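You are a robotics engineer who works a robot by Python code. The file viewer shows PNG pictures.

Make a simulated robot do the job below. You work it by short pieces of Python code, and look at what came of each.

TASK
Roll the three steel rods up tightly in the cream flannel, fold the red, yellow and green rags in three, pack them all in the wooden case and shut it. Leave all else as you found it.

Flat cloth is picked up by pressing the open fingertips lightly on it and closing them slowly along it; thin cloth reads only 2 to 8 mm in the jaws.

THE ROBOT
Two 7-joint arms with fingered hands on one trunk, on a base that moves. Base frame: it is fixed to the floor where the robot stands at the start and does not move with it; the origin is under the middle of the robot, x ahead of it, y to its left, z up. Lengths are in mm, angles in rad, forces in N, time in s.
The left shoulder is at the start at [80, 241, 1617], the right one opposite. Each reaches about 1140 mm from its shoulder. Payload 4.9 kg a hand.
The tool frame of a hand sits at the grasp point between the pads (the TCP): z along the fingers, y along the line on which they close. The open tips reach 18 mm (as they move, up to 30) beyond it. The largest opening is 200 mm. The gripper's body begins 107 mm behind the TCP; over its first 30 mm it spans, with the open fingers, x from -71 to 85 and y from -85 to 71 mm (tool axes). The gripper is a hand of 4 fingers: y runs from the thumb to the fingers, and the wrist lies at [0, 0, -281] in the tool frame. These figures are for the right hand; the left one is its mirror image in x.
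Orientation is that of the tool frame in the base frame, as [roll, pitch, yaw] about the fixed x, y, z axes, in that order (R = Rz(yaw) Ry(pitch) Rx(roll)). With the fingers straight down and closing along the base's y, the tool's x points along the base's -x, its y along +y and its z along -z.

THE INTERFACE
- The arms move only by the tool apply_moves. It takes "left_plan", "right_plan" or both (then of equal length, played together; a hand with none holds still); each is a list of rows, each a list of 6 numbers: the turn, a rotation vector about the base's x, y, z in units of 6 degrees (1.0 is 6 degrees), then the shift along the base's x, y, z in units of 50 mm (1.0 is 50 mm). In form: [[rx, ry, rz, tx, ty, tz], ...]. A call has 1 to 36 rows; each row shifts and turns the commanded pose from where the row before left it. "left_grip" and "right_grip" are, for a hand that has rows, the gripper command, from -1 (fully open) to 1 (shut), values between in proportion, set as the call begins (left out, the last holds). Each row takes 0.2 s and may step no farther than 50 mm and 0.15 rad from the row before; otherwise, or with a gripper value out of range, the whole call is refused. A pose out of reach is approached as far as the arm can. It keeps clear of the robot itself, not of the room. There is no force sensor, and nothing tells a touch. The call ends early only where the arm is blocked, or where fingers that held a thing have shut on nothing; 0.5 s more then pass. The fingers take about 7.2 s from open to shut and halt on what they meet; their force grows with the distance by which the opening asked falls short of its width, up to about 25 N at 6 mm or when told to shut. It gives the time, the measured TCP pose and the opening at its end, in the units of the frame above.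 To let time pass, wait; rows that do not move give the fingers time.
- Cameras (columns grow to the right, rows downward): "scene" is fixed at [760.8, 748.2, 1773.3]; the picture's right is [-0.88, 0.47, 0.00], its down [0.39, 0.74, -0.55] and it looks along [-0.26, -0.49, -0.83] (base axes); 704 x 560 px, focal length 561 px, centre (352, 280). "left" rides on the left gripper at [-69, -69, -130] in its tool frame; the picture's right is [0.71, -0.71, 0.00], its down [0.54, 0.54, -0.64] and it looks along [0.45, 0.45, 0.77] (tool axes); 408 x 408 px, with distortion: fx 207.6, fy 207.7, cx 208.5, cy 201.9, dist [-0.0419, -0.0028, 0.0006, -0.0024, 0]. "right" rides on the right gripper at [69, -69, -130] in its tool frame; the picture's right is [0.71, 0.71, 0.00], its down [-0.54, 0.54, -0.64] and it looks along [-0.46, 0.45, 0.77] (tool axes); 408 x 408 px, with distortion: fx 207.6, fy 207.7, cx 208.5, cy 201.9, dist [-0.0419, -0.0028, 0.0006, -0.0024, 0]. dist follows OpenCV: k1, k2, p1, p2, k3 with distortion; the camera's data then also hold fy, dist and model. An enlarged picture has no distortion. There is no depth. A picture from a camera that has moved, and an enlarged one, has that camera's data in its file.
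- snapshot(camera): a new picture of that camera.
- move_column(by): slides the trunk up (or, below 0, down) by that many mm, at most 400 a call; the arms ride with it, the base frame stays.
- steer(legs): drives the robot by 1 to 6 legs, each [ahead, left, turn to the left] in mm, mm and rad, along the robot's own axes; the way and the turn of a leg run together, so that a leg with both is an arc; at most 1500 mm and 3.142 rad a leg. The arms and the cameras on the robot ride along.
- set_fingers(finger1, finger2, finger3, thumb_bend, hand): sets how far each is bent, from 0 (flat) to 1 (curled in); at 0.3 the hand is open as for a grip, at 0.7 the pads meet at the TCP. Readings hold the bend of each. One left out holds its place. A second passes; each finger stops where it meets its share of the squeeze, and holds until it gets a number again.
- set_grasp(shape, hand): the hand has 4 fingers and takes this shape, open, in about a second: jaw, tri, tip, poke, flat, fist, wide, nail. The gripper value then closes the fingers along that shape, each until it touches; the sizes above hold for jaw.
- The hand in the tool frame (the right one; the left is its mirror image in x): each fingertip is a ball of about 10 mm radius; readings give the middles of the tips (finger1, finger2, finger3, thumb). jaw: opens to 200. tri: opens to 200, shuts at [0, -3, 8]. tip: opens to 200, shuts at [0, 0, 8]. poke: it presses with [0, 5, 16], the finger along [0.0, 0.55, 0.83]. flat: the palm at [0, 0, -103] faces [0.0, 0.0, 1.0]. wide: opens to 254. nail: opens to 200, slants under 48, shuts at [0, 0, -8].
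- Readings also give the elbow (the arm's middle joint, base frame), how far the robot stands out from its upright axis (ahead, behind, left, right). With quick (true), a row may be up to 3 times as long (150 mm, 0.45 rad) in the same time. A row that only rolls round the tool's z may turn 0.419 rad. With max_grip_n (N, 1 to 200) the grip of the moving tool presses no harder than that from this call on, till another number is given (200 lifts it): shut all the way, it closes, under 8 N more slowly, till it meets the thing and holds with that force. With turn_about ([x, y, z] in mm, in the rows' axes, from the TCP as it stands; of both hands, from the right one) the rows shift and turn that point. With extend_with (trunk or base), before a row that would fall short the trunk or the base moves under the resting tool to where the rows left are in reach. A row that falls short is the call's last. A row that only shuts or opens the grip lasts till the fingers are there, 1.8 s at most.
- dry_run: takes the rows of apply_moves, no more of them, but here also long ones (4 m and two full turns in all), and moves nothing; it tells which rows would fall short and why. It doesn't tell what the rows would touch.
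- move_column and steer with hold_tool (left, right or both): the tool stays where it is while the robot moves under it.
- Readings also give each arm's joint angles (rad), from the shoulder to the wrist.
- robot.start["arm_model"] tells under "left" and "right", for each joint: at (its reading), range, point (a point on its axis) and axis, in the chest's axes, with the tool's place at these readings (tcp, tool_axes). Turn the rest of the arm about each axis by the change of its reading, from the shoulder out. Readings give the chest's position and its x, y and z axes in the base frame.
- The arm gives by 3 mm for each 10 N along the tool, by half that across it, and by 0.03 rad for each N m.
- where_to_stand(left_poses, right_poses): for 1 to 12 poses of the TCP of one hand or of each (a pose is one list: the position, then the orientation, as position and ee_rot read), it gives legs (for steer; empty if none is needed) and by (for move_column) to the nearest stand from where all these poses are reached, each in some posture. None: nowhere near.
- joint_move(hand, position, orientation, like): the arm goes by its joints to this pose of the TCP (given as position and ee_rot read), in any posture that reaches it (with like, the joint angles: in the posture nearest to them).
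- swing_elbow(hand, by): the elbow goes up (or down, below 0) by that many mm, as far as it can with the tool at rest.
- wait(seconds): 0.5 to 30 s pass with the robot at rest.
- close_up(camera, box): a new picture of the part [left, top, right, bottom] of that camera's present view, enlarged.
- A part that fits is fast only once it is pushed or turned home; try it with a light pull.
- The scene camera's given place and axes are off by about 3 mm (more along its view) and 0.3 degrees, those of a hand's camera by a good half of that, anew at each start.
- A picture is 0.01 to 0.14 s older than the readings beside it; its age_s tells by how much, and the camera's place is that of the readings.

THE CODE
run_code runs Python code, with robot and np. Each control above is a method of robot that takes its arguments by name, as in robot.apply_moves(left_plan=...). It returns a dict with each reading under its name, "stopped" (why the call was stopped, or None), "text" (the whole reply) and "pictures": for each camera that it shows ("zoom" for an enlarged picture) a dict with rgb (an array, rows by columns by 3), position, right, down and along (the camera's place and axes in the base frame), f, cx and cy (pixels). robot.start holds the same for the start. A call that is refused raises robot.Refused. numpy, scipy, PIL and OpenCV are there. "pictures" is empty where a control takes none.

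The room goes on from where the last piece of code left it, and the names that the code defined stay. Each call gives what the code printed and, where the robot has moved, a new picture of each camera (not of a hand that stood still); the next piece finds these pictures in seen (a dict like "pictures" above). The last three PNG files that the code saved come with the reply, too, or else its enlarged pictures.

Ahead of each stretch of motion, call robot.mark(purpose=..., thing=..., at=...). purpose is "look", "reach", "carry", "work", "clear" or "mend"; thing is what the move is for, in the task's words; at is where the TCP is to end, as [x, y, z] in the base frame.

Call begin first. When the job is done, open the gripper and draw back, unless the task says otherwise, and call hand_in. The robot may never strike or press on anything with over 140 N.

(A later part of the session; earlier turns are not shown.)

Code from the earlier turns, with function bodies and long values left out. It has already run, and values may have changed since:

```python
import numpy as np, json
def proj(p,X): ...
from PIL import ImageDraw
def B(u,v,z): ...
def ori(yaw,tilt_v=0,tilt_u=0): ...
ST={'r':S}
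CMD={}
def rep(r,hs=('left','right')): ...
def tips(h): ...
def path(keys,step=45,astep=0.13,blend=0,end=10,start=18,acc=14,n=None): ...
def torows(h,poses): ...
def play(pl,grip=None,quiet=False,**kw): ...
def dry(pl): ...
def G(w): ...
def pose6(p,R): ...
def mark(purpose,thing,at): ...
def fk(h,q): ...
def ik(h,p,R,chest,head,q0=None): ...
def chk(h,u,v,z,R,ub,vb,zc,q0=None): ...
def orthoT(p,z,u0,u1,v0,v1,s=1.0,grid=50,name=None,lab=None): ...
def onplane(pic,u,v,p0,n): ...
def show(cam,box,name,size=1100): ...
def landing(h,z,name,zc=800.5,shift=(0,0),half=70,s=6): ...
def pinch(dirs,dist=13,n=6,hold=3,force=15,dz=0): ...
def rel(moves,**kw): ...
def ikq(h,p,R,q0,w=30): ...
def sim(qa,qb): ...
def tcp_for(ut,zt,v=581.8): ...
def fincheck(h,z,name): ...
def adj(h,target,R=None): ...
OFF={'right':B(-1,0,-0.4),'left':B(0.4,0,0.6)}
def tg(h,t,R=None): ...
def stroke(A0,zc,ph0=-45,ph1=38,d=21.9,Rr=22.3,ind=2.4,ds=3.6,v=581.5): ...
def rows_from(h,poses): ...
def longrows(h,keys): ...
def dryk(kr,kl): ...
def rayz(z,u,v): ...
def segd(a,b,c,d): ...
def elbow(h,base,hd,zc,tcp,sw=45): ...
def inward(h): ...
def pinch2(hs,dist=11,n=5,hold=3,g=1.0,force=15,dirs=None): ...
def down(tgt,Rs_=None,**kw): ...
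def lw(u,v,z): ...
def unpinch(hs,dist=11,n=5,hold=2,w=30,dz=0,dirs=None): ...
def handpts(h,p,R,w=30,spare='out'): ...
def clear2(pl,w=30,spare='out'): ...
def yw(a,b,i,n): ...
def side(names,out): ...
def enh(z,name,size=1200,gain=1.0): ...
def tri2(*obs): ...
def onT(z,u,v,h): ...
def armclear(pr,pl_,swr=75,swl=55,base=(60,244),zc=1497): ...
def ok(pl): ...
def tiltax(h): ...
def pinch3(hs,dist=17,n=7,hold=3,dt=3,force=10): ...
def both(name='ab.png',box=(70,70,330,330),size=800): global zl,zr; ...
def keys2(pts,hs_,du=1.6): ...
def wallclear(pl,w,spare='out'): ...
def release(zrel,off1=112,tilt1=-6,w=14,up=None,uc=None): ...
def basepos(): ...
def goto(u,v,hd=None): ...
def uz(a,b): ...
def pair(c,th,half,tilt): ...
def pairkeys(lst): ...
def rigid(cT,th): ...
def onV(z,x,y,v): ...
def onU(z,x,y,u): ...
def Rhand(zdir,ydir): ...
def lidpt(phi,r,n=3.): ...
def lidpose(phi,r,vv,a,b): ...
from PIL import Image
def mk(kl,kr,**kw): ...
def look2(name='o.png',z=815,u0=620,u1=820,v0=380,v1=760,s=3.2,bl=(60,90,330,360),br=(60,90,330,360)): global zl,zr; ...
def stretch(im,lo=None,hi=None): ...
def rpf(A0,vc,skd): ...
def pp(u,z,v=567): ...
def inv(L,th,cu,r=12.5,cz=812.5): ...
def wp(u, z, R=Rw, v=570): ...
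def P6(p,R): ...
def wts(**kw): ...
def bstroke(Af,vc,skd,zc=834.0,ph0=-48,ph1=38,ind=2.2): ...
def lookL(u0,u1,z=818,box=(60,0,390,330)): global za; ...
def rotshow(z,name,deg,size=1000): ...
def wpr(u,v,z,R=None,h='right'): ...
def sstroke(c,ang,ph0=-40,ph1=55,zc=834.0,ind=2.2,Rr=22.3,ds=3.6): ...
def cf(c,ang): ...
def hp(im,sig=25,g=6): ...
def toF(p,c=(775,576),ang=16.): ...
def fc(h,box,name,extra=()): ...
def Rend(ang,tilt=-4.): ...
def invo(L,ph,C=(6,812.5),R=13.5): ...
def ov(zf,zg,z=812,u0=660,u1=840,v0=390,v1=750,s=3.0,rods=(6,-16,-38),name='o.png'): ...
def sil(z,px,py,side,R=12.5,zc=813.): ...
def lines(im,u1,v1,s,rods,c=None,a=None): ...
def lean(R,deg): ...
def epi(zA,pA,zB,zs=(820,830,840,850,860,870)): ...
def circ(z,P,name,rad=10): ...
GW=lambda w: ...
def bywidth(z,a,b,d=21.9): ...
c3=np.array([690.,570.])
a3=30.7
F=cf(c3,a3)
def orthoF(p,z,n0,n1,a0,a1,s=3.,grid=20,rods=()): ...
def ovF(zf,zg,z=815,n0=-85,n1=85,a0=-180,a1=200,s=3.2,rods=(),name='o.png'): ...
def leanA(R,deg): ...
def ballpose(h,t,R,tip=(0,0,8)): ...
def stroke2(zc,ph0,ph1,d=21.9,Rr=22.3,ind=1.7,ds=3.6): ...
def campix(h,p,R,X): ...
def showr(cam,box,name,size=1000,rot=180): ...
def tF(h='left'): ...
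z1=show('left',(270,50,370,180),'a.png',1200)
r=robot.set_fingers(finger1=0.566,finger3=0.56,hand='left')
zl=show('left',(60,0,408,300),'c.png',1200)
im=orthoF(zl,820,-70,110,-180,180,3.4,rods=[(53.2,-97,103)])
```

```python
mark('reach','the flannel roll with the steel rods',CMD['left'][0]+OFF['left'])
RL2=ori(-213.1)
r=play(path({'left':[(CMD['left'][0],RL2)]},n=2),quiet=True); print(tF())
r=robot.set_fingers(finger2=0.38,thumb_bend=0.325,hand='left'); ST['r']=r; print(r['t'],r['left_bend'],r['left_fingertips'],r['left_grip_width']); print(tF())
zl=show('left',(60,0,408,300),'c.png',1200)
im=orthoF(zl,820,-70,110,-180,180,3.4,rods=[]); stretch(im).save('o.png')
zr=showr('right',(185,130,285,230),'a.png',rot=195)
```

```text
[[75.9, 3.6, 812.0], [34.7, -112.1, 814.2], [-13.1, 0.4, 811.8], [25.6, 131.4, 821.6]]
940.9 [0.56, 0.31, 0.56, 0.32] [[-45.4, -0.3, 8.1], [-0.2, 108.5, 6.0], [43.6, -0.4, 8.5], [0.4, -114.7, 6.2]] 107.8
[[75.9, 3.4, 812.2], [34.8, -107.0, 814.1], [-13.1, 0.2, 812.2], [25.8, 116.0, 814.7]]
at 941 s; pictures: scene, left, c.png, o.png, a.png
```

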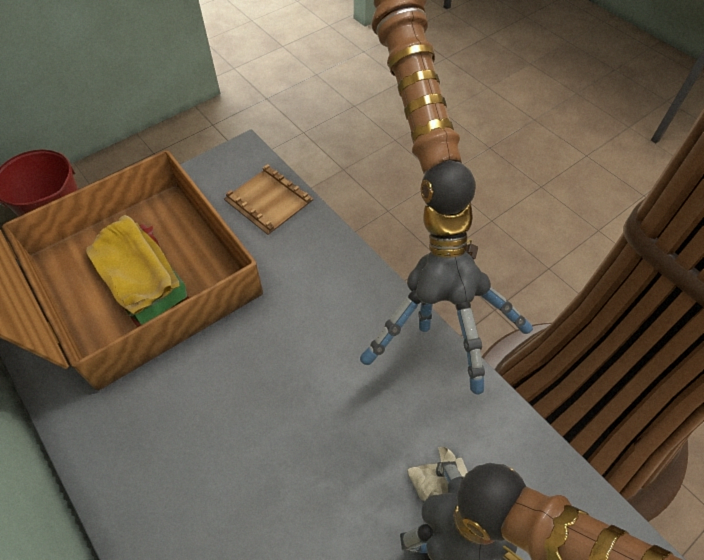

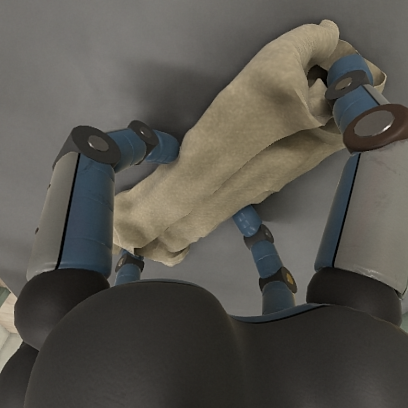

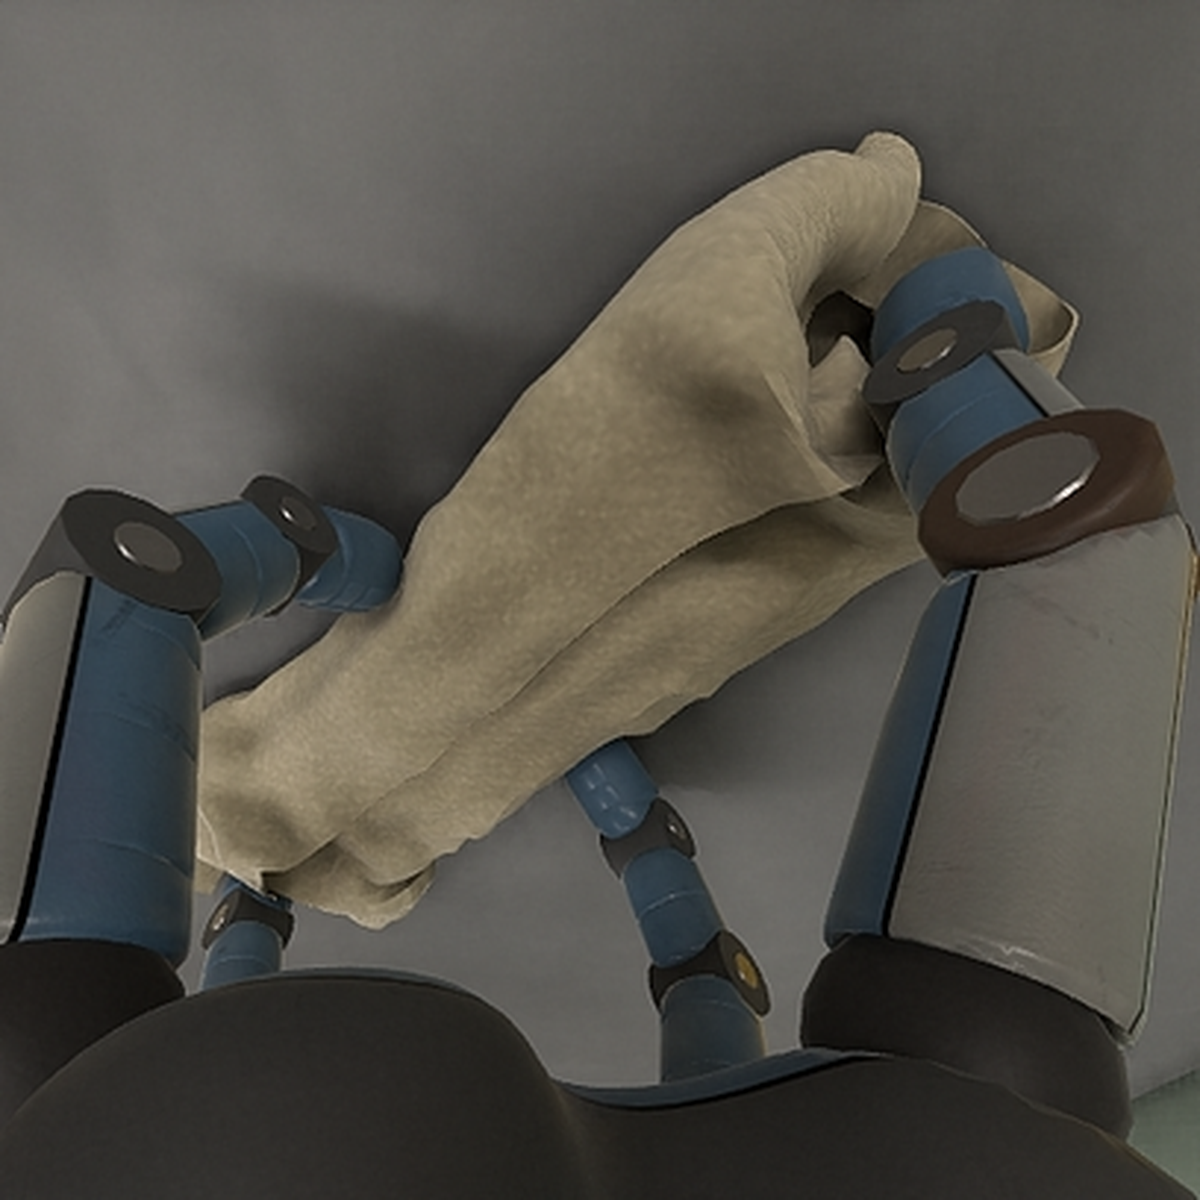

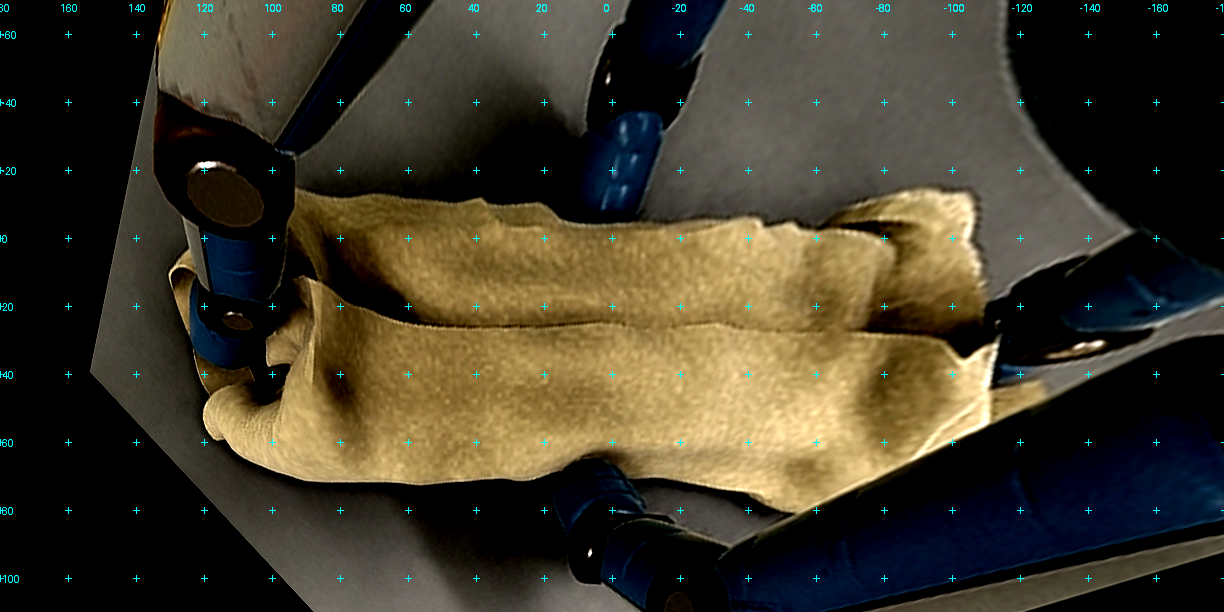

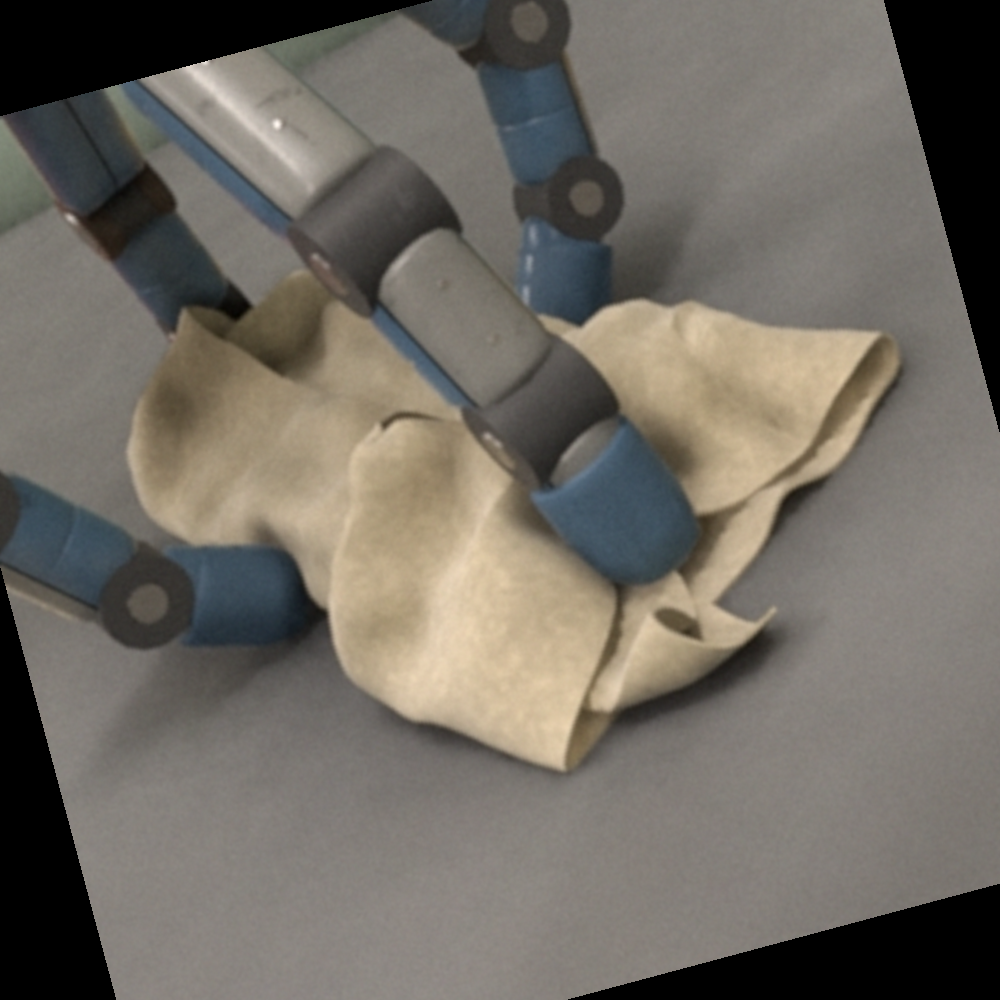

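```python
mark('carry','the flannel roll with the steel rods',B(741,-180,827))
r=play(rel({'left':[(0,0,7.5)]},n=3,start=3,acc=0,end=3,step=3)); print(r['t'],r['left_bend'],r['left_fingertips']); print(tF())
zl=show('left',(60,0,408,300),'c.png',1200)
zr=showr('right',(185,130,285,230),'a.png',rot=195)
```

```text
left t=942.0 T [664.3 587.  826.6] err [ 1.6 -1.2 -2.3] rot err 0.4 w 108.5 fingers bend [0.56, 0.33, 0.56, 0.32] q [0.394, 1.243, -2.126, 1.524, 1.208, -1.028, -0.81]
942.0 [0.56, 0.33, 0.56, 0.32] [[-45.4, -0.3, 8.1], [0.1, 101.8, 6.3], [43.6, -0.4, 8.5], [0.4, -114.7, 6.2]]
[[76.1, 3.5, 818.3], [34.5, -100.2, 820.1], [-12.8, 0.3, 818.3], [26.1, 116.1, 820.6]]
at 942 s; pictures: scene, left, c.png, a.png
```

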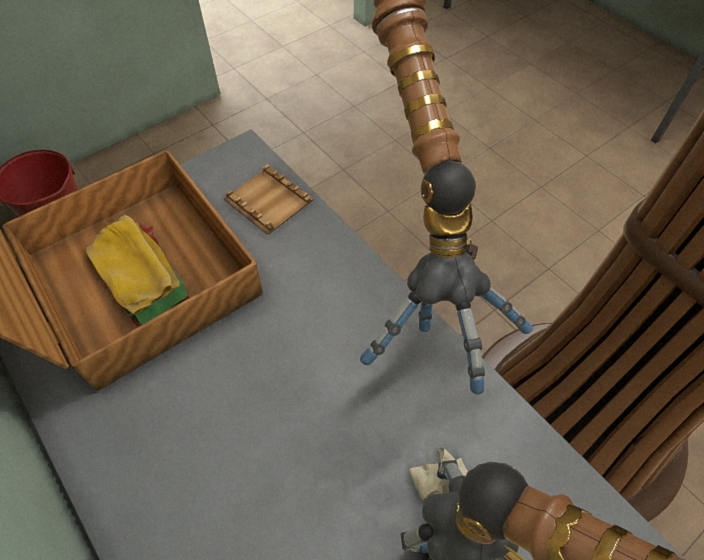

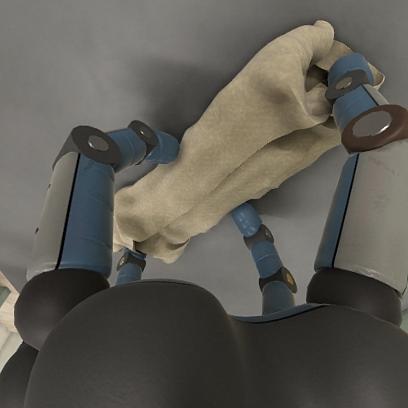

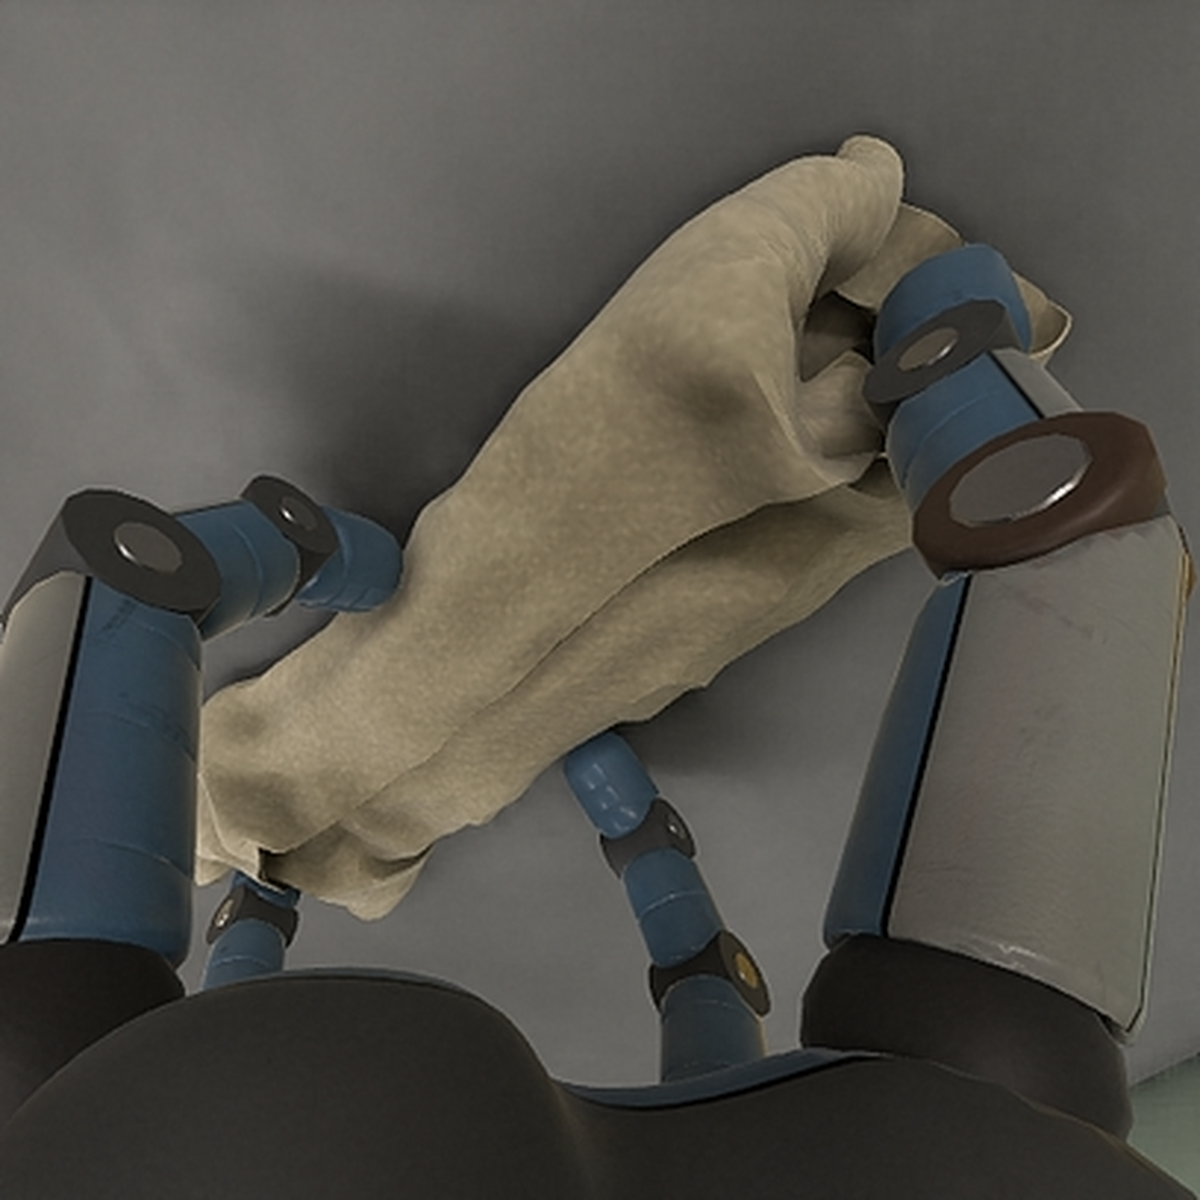

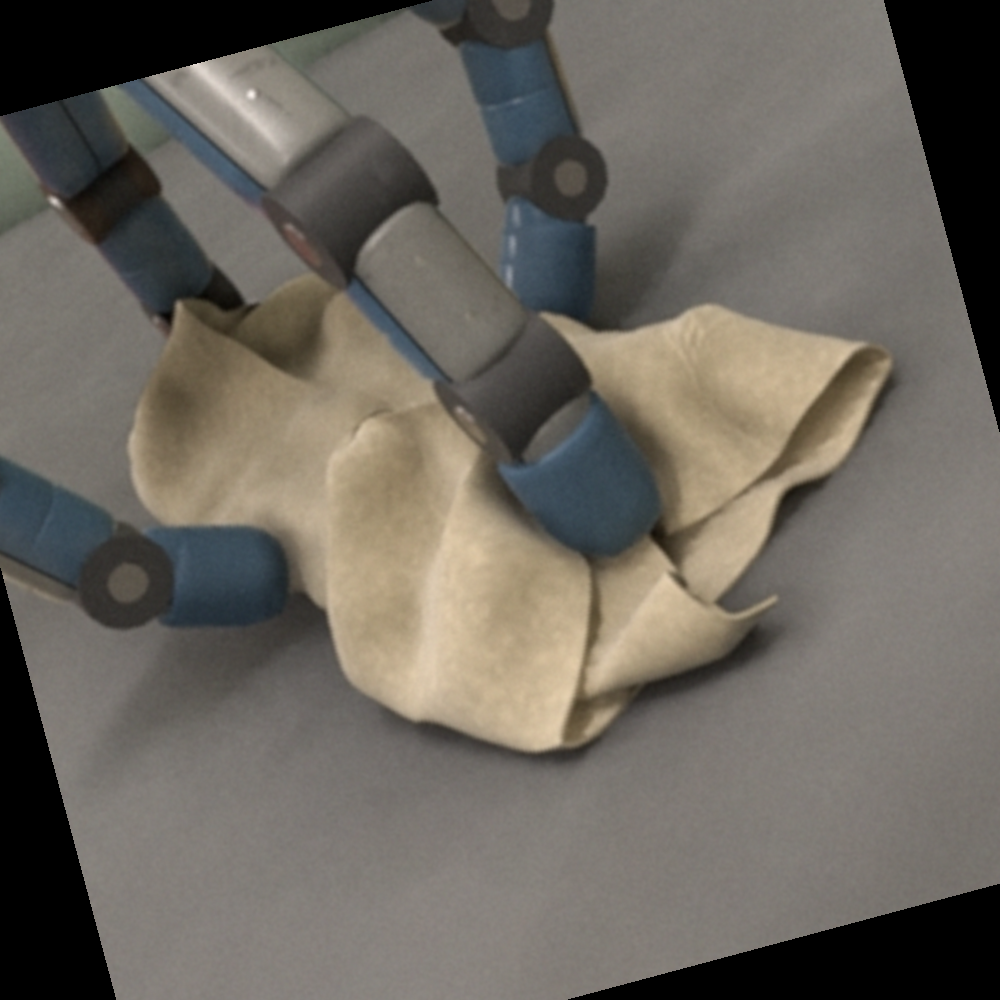

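```python
r=play(rel({'left':[(0,0,5.5)]},n=2,start=3,acc=0,end=3,step=3)); print(r['t'],r['left_bend'],r['left_fingertips']); print(tF())
zl=show('left',(60,0,408,300),'c.png',1200)
zr=showr('right',(185,130,285,230),'a.png',rot=195)
```

```text
left t=942.8 T [664.3 587.4 833. ] err [ 1.6 -0.8 -1.4] rot err 0.4 w 103.3 fingers bend [0.56, 0.38, 0.56, 0.33] q [0.401, 1.251, -2.122, 1.538, 1.21, -1.035, -0.808]
942.8 [0.56, 0.38, 0.56, 0.33] [[-45.4, -0.3, 8.1], [0.1, 90.9, 7.4], [46.0, 0.5, 7.6], [0.0, -110.5, 8.0]]
[[76.4, 3.8, 824.7], [34.3, -89.0, 825.5], [-14.9, -0.4, 825.6], [26.9, 112.3, 825.2]]
at 943 s; pictures: scene, left, c.png, a.png
```

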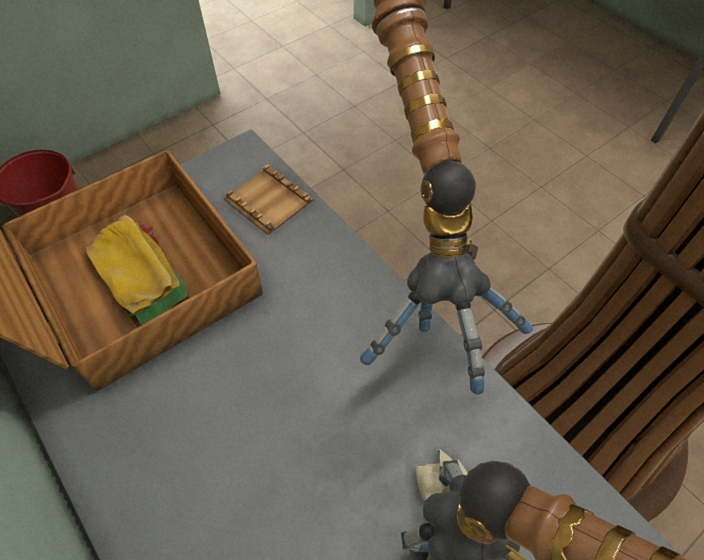

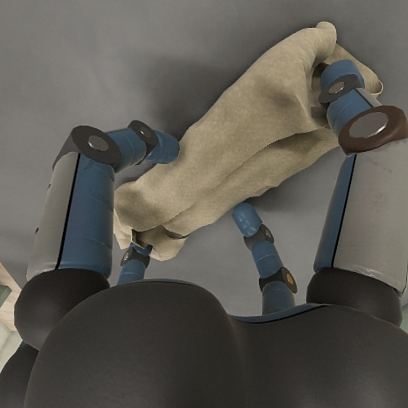

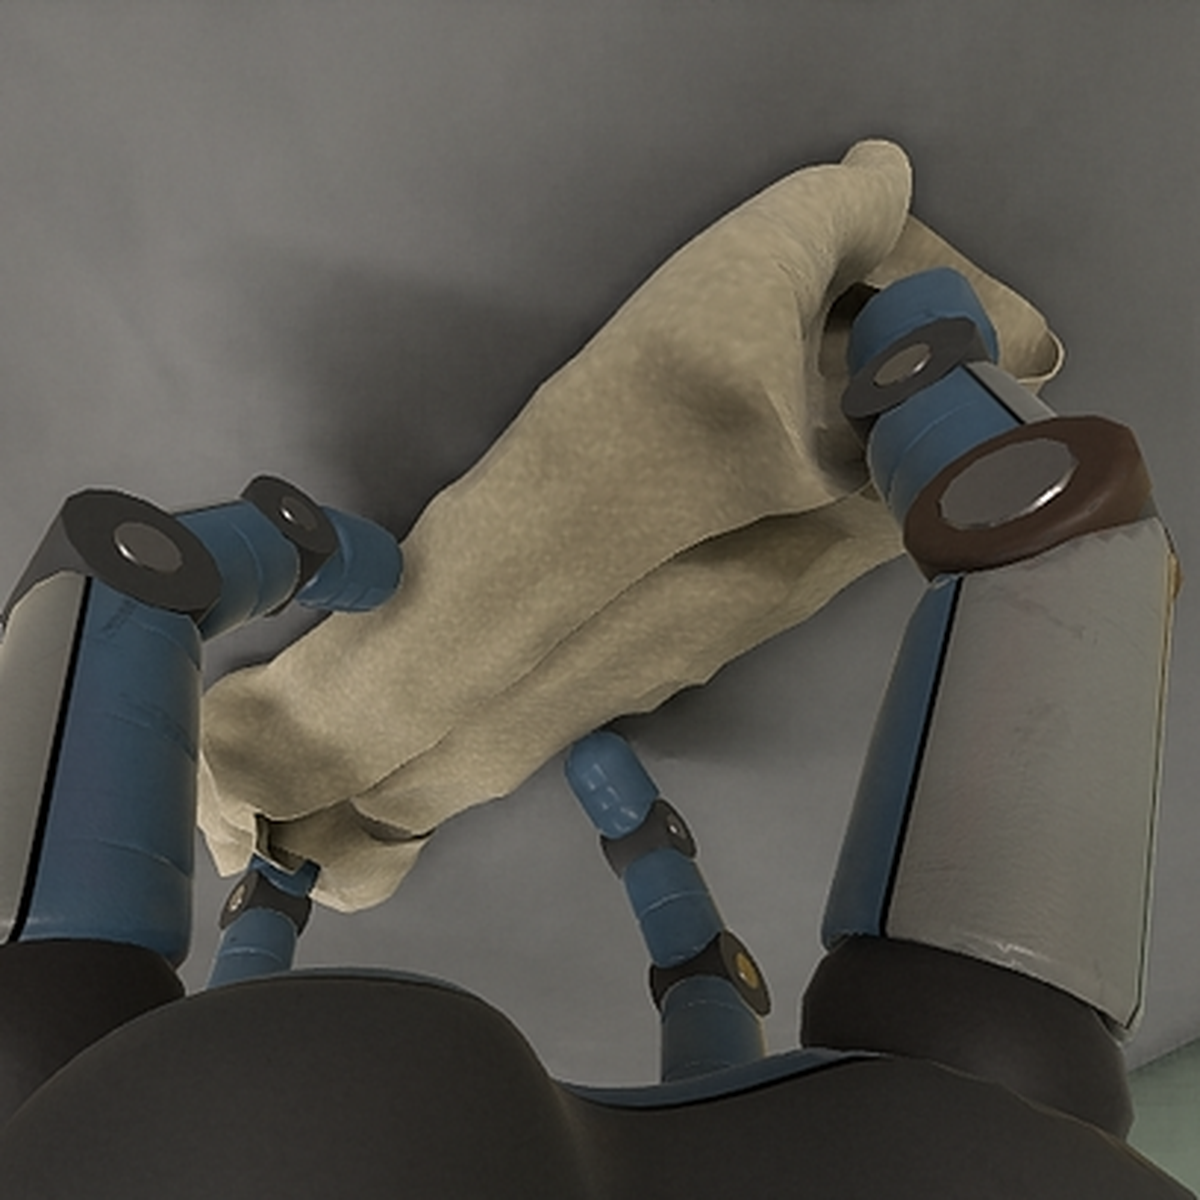

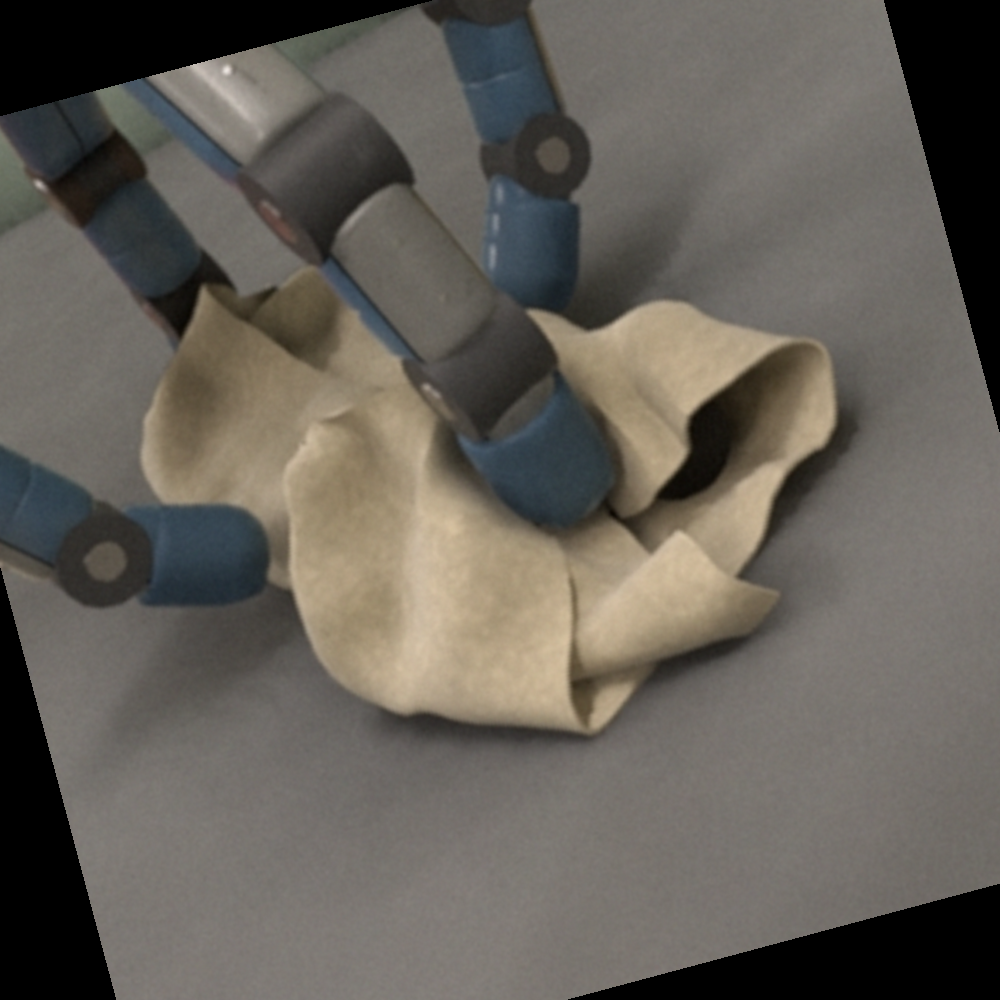

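```python
zr=show('right',(200,150,260,210),'a.png',1000)
im=Image.open('a.png'); g=np.asarray(im).astype(float)/255; Image.fromarray((g**0.5*255).astype(np.uint8)).save('a.png')
z1=show('left',(270,30,390,170),'c.png',1100)
im=Image.open('c.png'); g=np.asarray(im).astype(float)/255; Image.fromarray((g**0.6*255).astype(np.uint8)).save('c.png')
zs=show('scene',(400,435,480,515),'b.png',900)
```

```text
at 943 s; pictures: a.png, c.png, b.png
```

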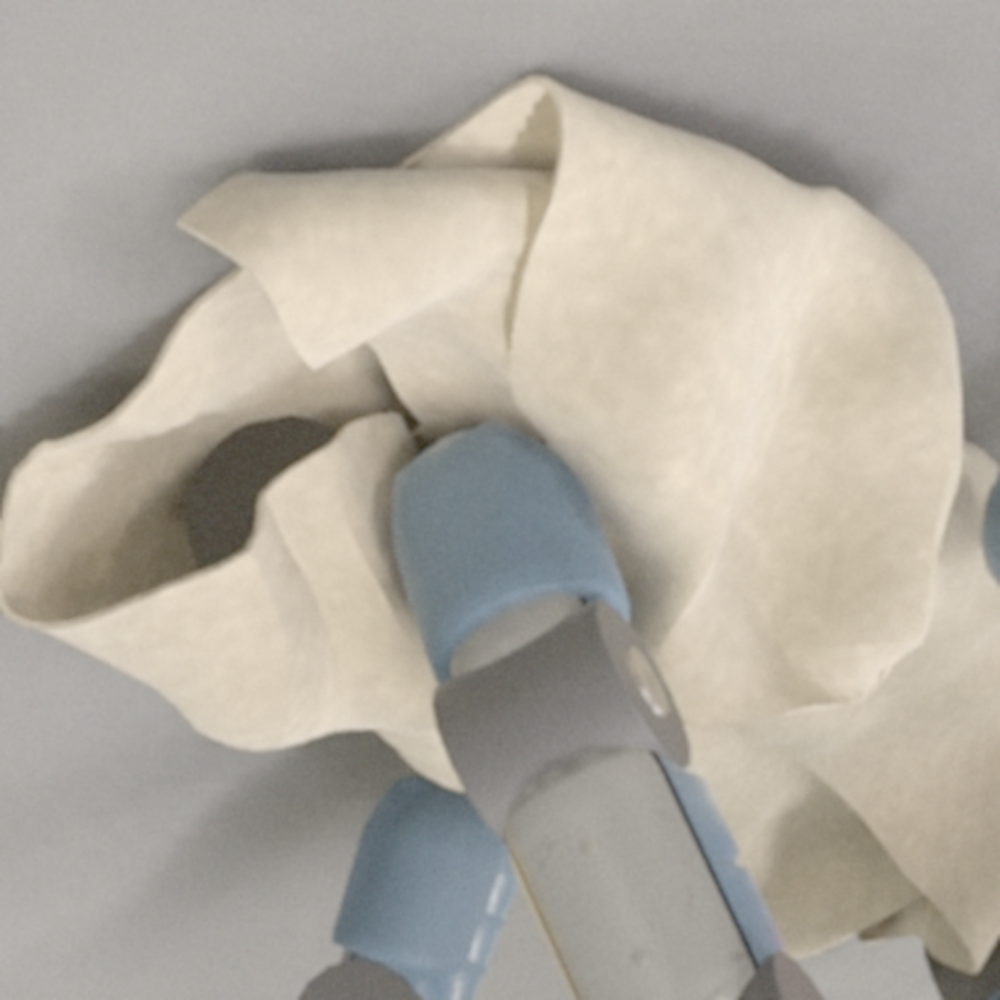

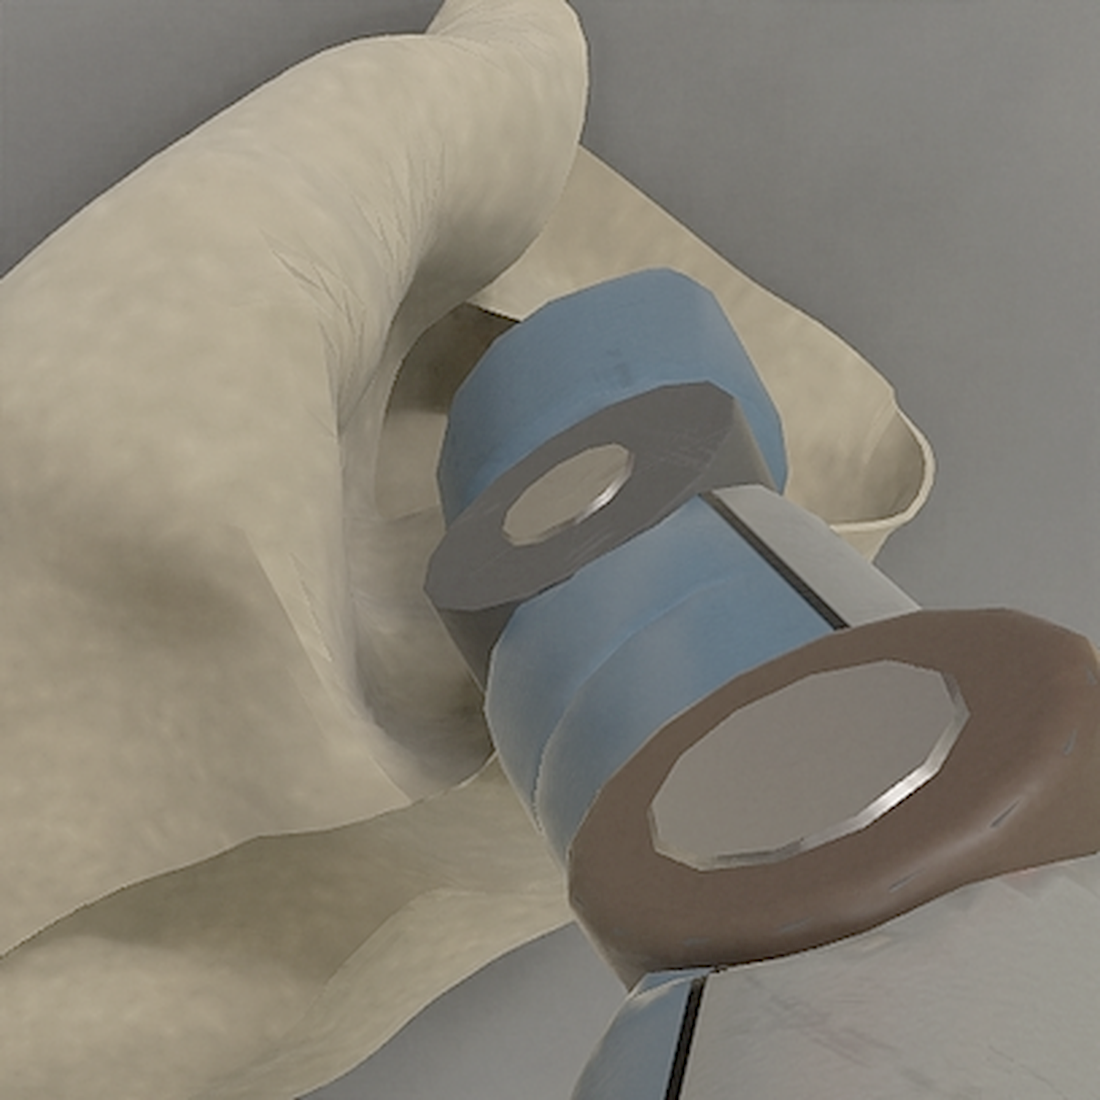

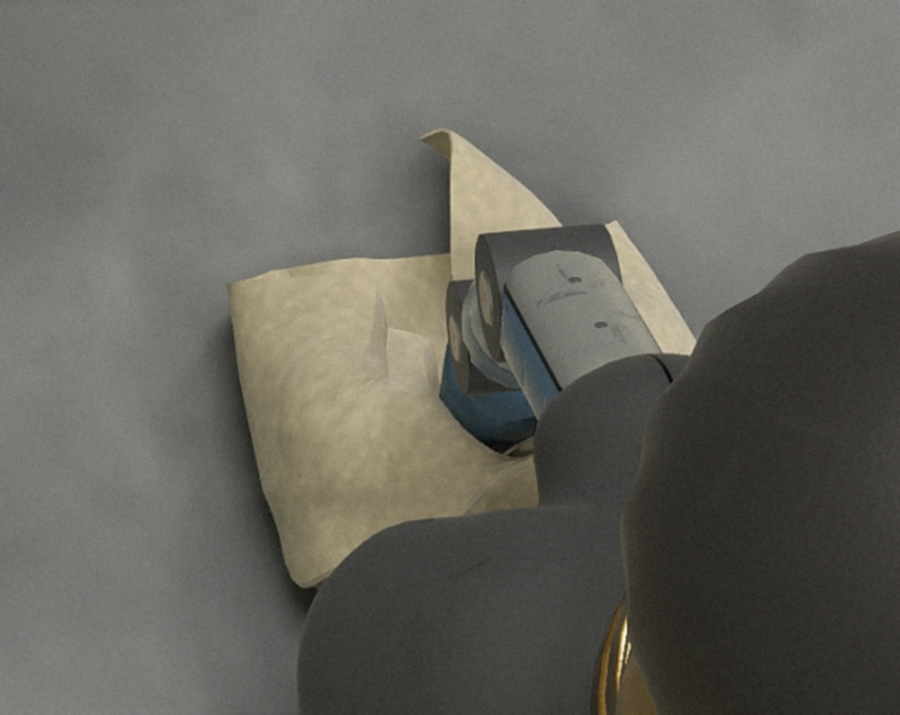

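```python
for pnt,zz in [((275,505),813),((287,417),802.3),((188,500),812),((492,500),825.5),((430,855),825.6)]:
    X=onT(zr,*pnt,zz); print(pnt,toF(X,c3,a3),zz)
# draw hypothesised faces
im=Image.open('a.png').convert('RGB'); dr=ImageDraw.Draw(im)
def circ(z,n,a,zc,r=10.95,col=(255,0,0)):
    t=np.linspace(0,2*np.pi,40); P=np.array([B(*F(n+r*np.cos(x),a,zc+r*np.sin(x))) for x in t]); q=proj(z,P)*z['k']; dr.line([tuple(x) for x in q],fill=col,width=2)
X=onT(zr,275,505,813); n0,a0=toF(X,c3,a3)
circ(zr,n0,a0,813); circ(zr,n0+21.9,a0,813,col=(0,160,0)); circ(zr,n0+43.8,a0,813,col=(0,0,255))
for t in tips('left'):
    q=proj(zr,B(*t))[0]*zr['k']; rr=zr['f']*zr['k']*10/((B(*t)-zr['position'])@zr['along']); dr.ellipse([q[0]-rr,q[1]-rr,q[0]+rr,q[1]+rr],outline=(255,255,0))
im.rotate(195,Image.BICUBIC).save('o.png')
```

```text
(275, 505) [ 14.1 -98.1] 813
(287, 417) [ 17.7 -93.5] 802.3
(188, 500) [   8.7 -108.2] 812
(492, 500) [ 36.8 -98.2] 825.5
(430, 855) [-17.1  -5.1] 825.6
at 943 s; pictures: o.png
```

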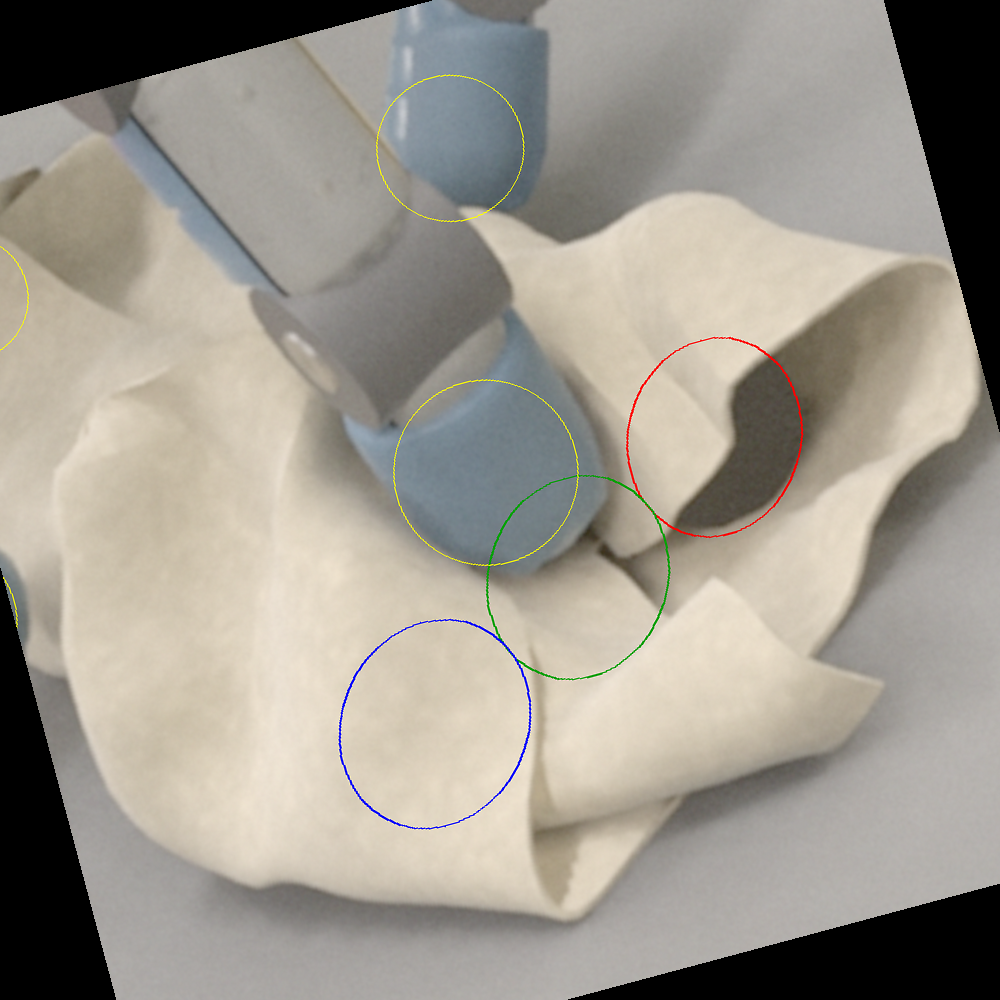

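```python
mark('mend','the flannel roll: let go after the slipped end grip',B(*F(31,60,885)))
r=robot.set_fingers(finger2=0.30,thumb_bend=0.27,hand='left'); ST['r']=r; print(r['t'],r['left_bend'],r['left_fingertips']); print(tF())
zr1=showr('right',(185,130,285,230),'b.png',rot=195)
r=play(path({'left':[tg('left',F(31,2,862),RL2),tg('left',F(25,25,885),RL2)]},step=16,start=6,end=6,acc=5,blend=6)); print(tF())
zl=show('left',(100,0,408,260),'c.png',1200)
zr=showr('right',(185,130,285,230),'a.png',rot=195)
```

```text
944.2 [0.56, 0.32, 0.56, 0.29] [[-45.4, -0.3, 8.1], [-0.3, 104.7, 9.1], [46.0, 0.5, 7.6], [0.3, -121.1, 4.5]]
[[76.1, 3.8, 824.9], [35.0, -102.8, 824.0], [-15.2, -0.4, 825.6], [26.0, 122.8, 828.6]]
left t=945.8 T [681.4 604.2 885.9] err [ 1.5 -0.7 -1.1] rot err 0.4 w 114.0 fingers bend [0.56, 0.3, 0.56, 0.29] q [0.449, 1.332, -2.086, 1.609, 1.271, -1.079, -0.836]
[[70.2, 26.9, 877.7], [28.9, -85.6, 877.0], [-21.1, 22.9, 878.4], [20.3, 146.1, 881.4]]
at 946 s; pictures: scene, left, b.png, c.png, a.png
```

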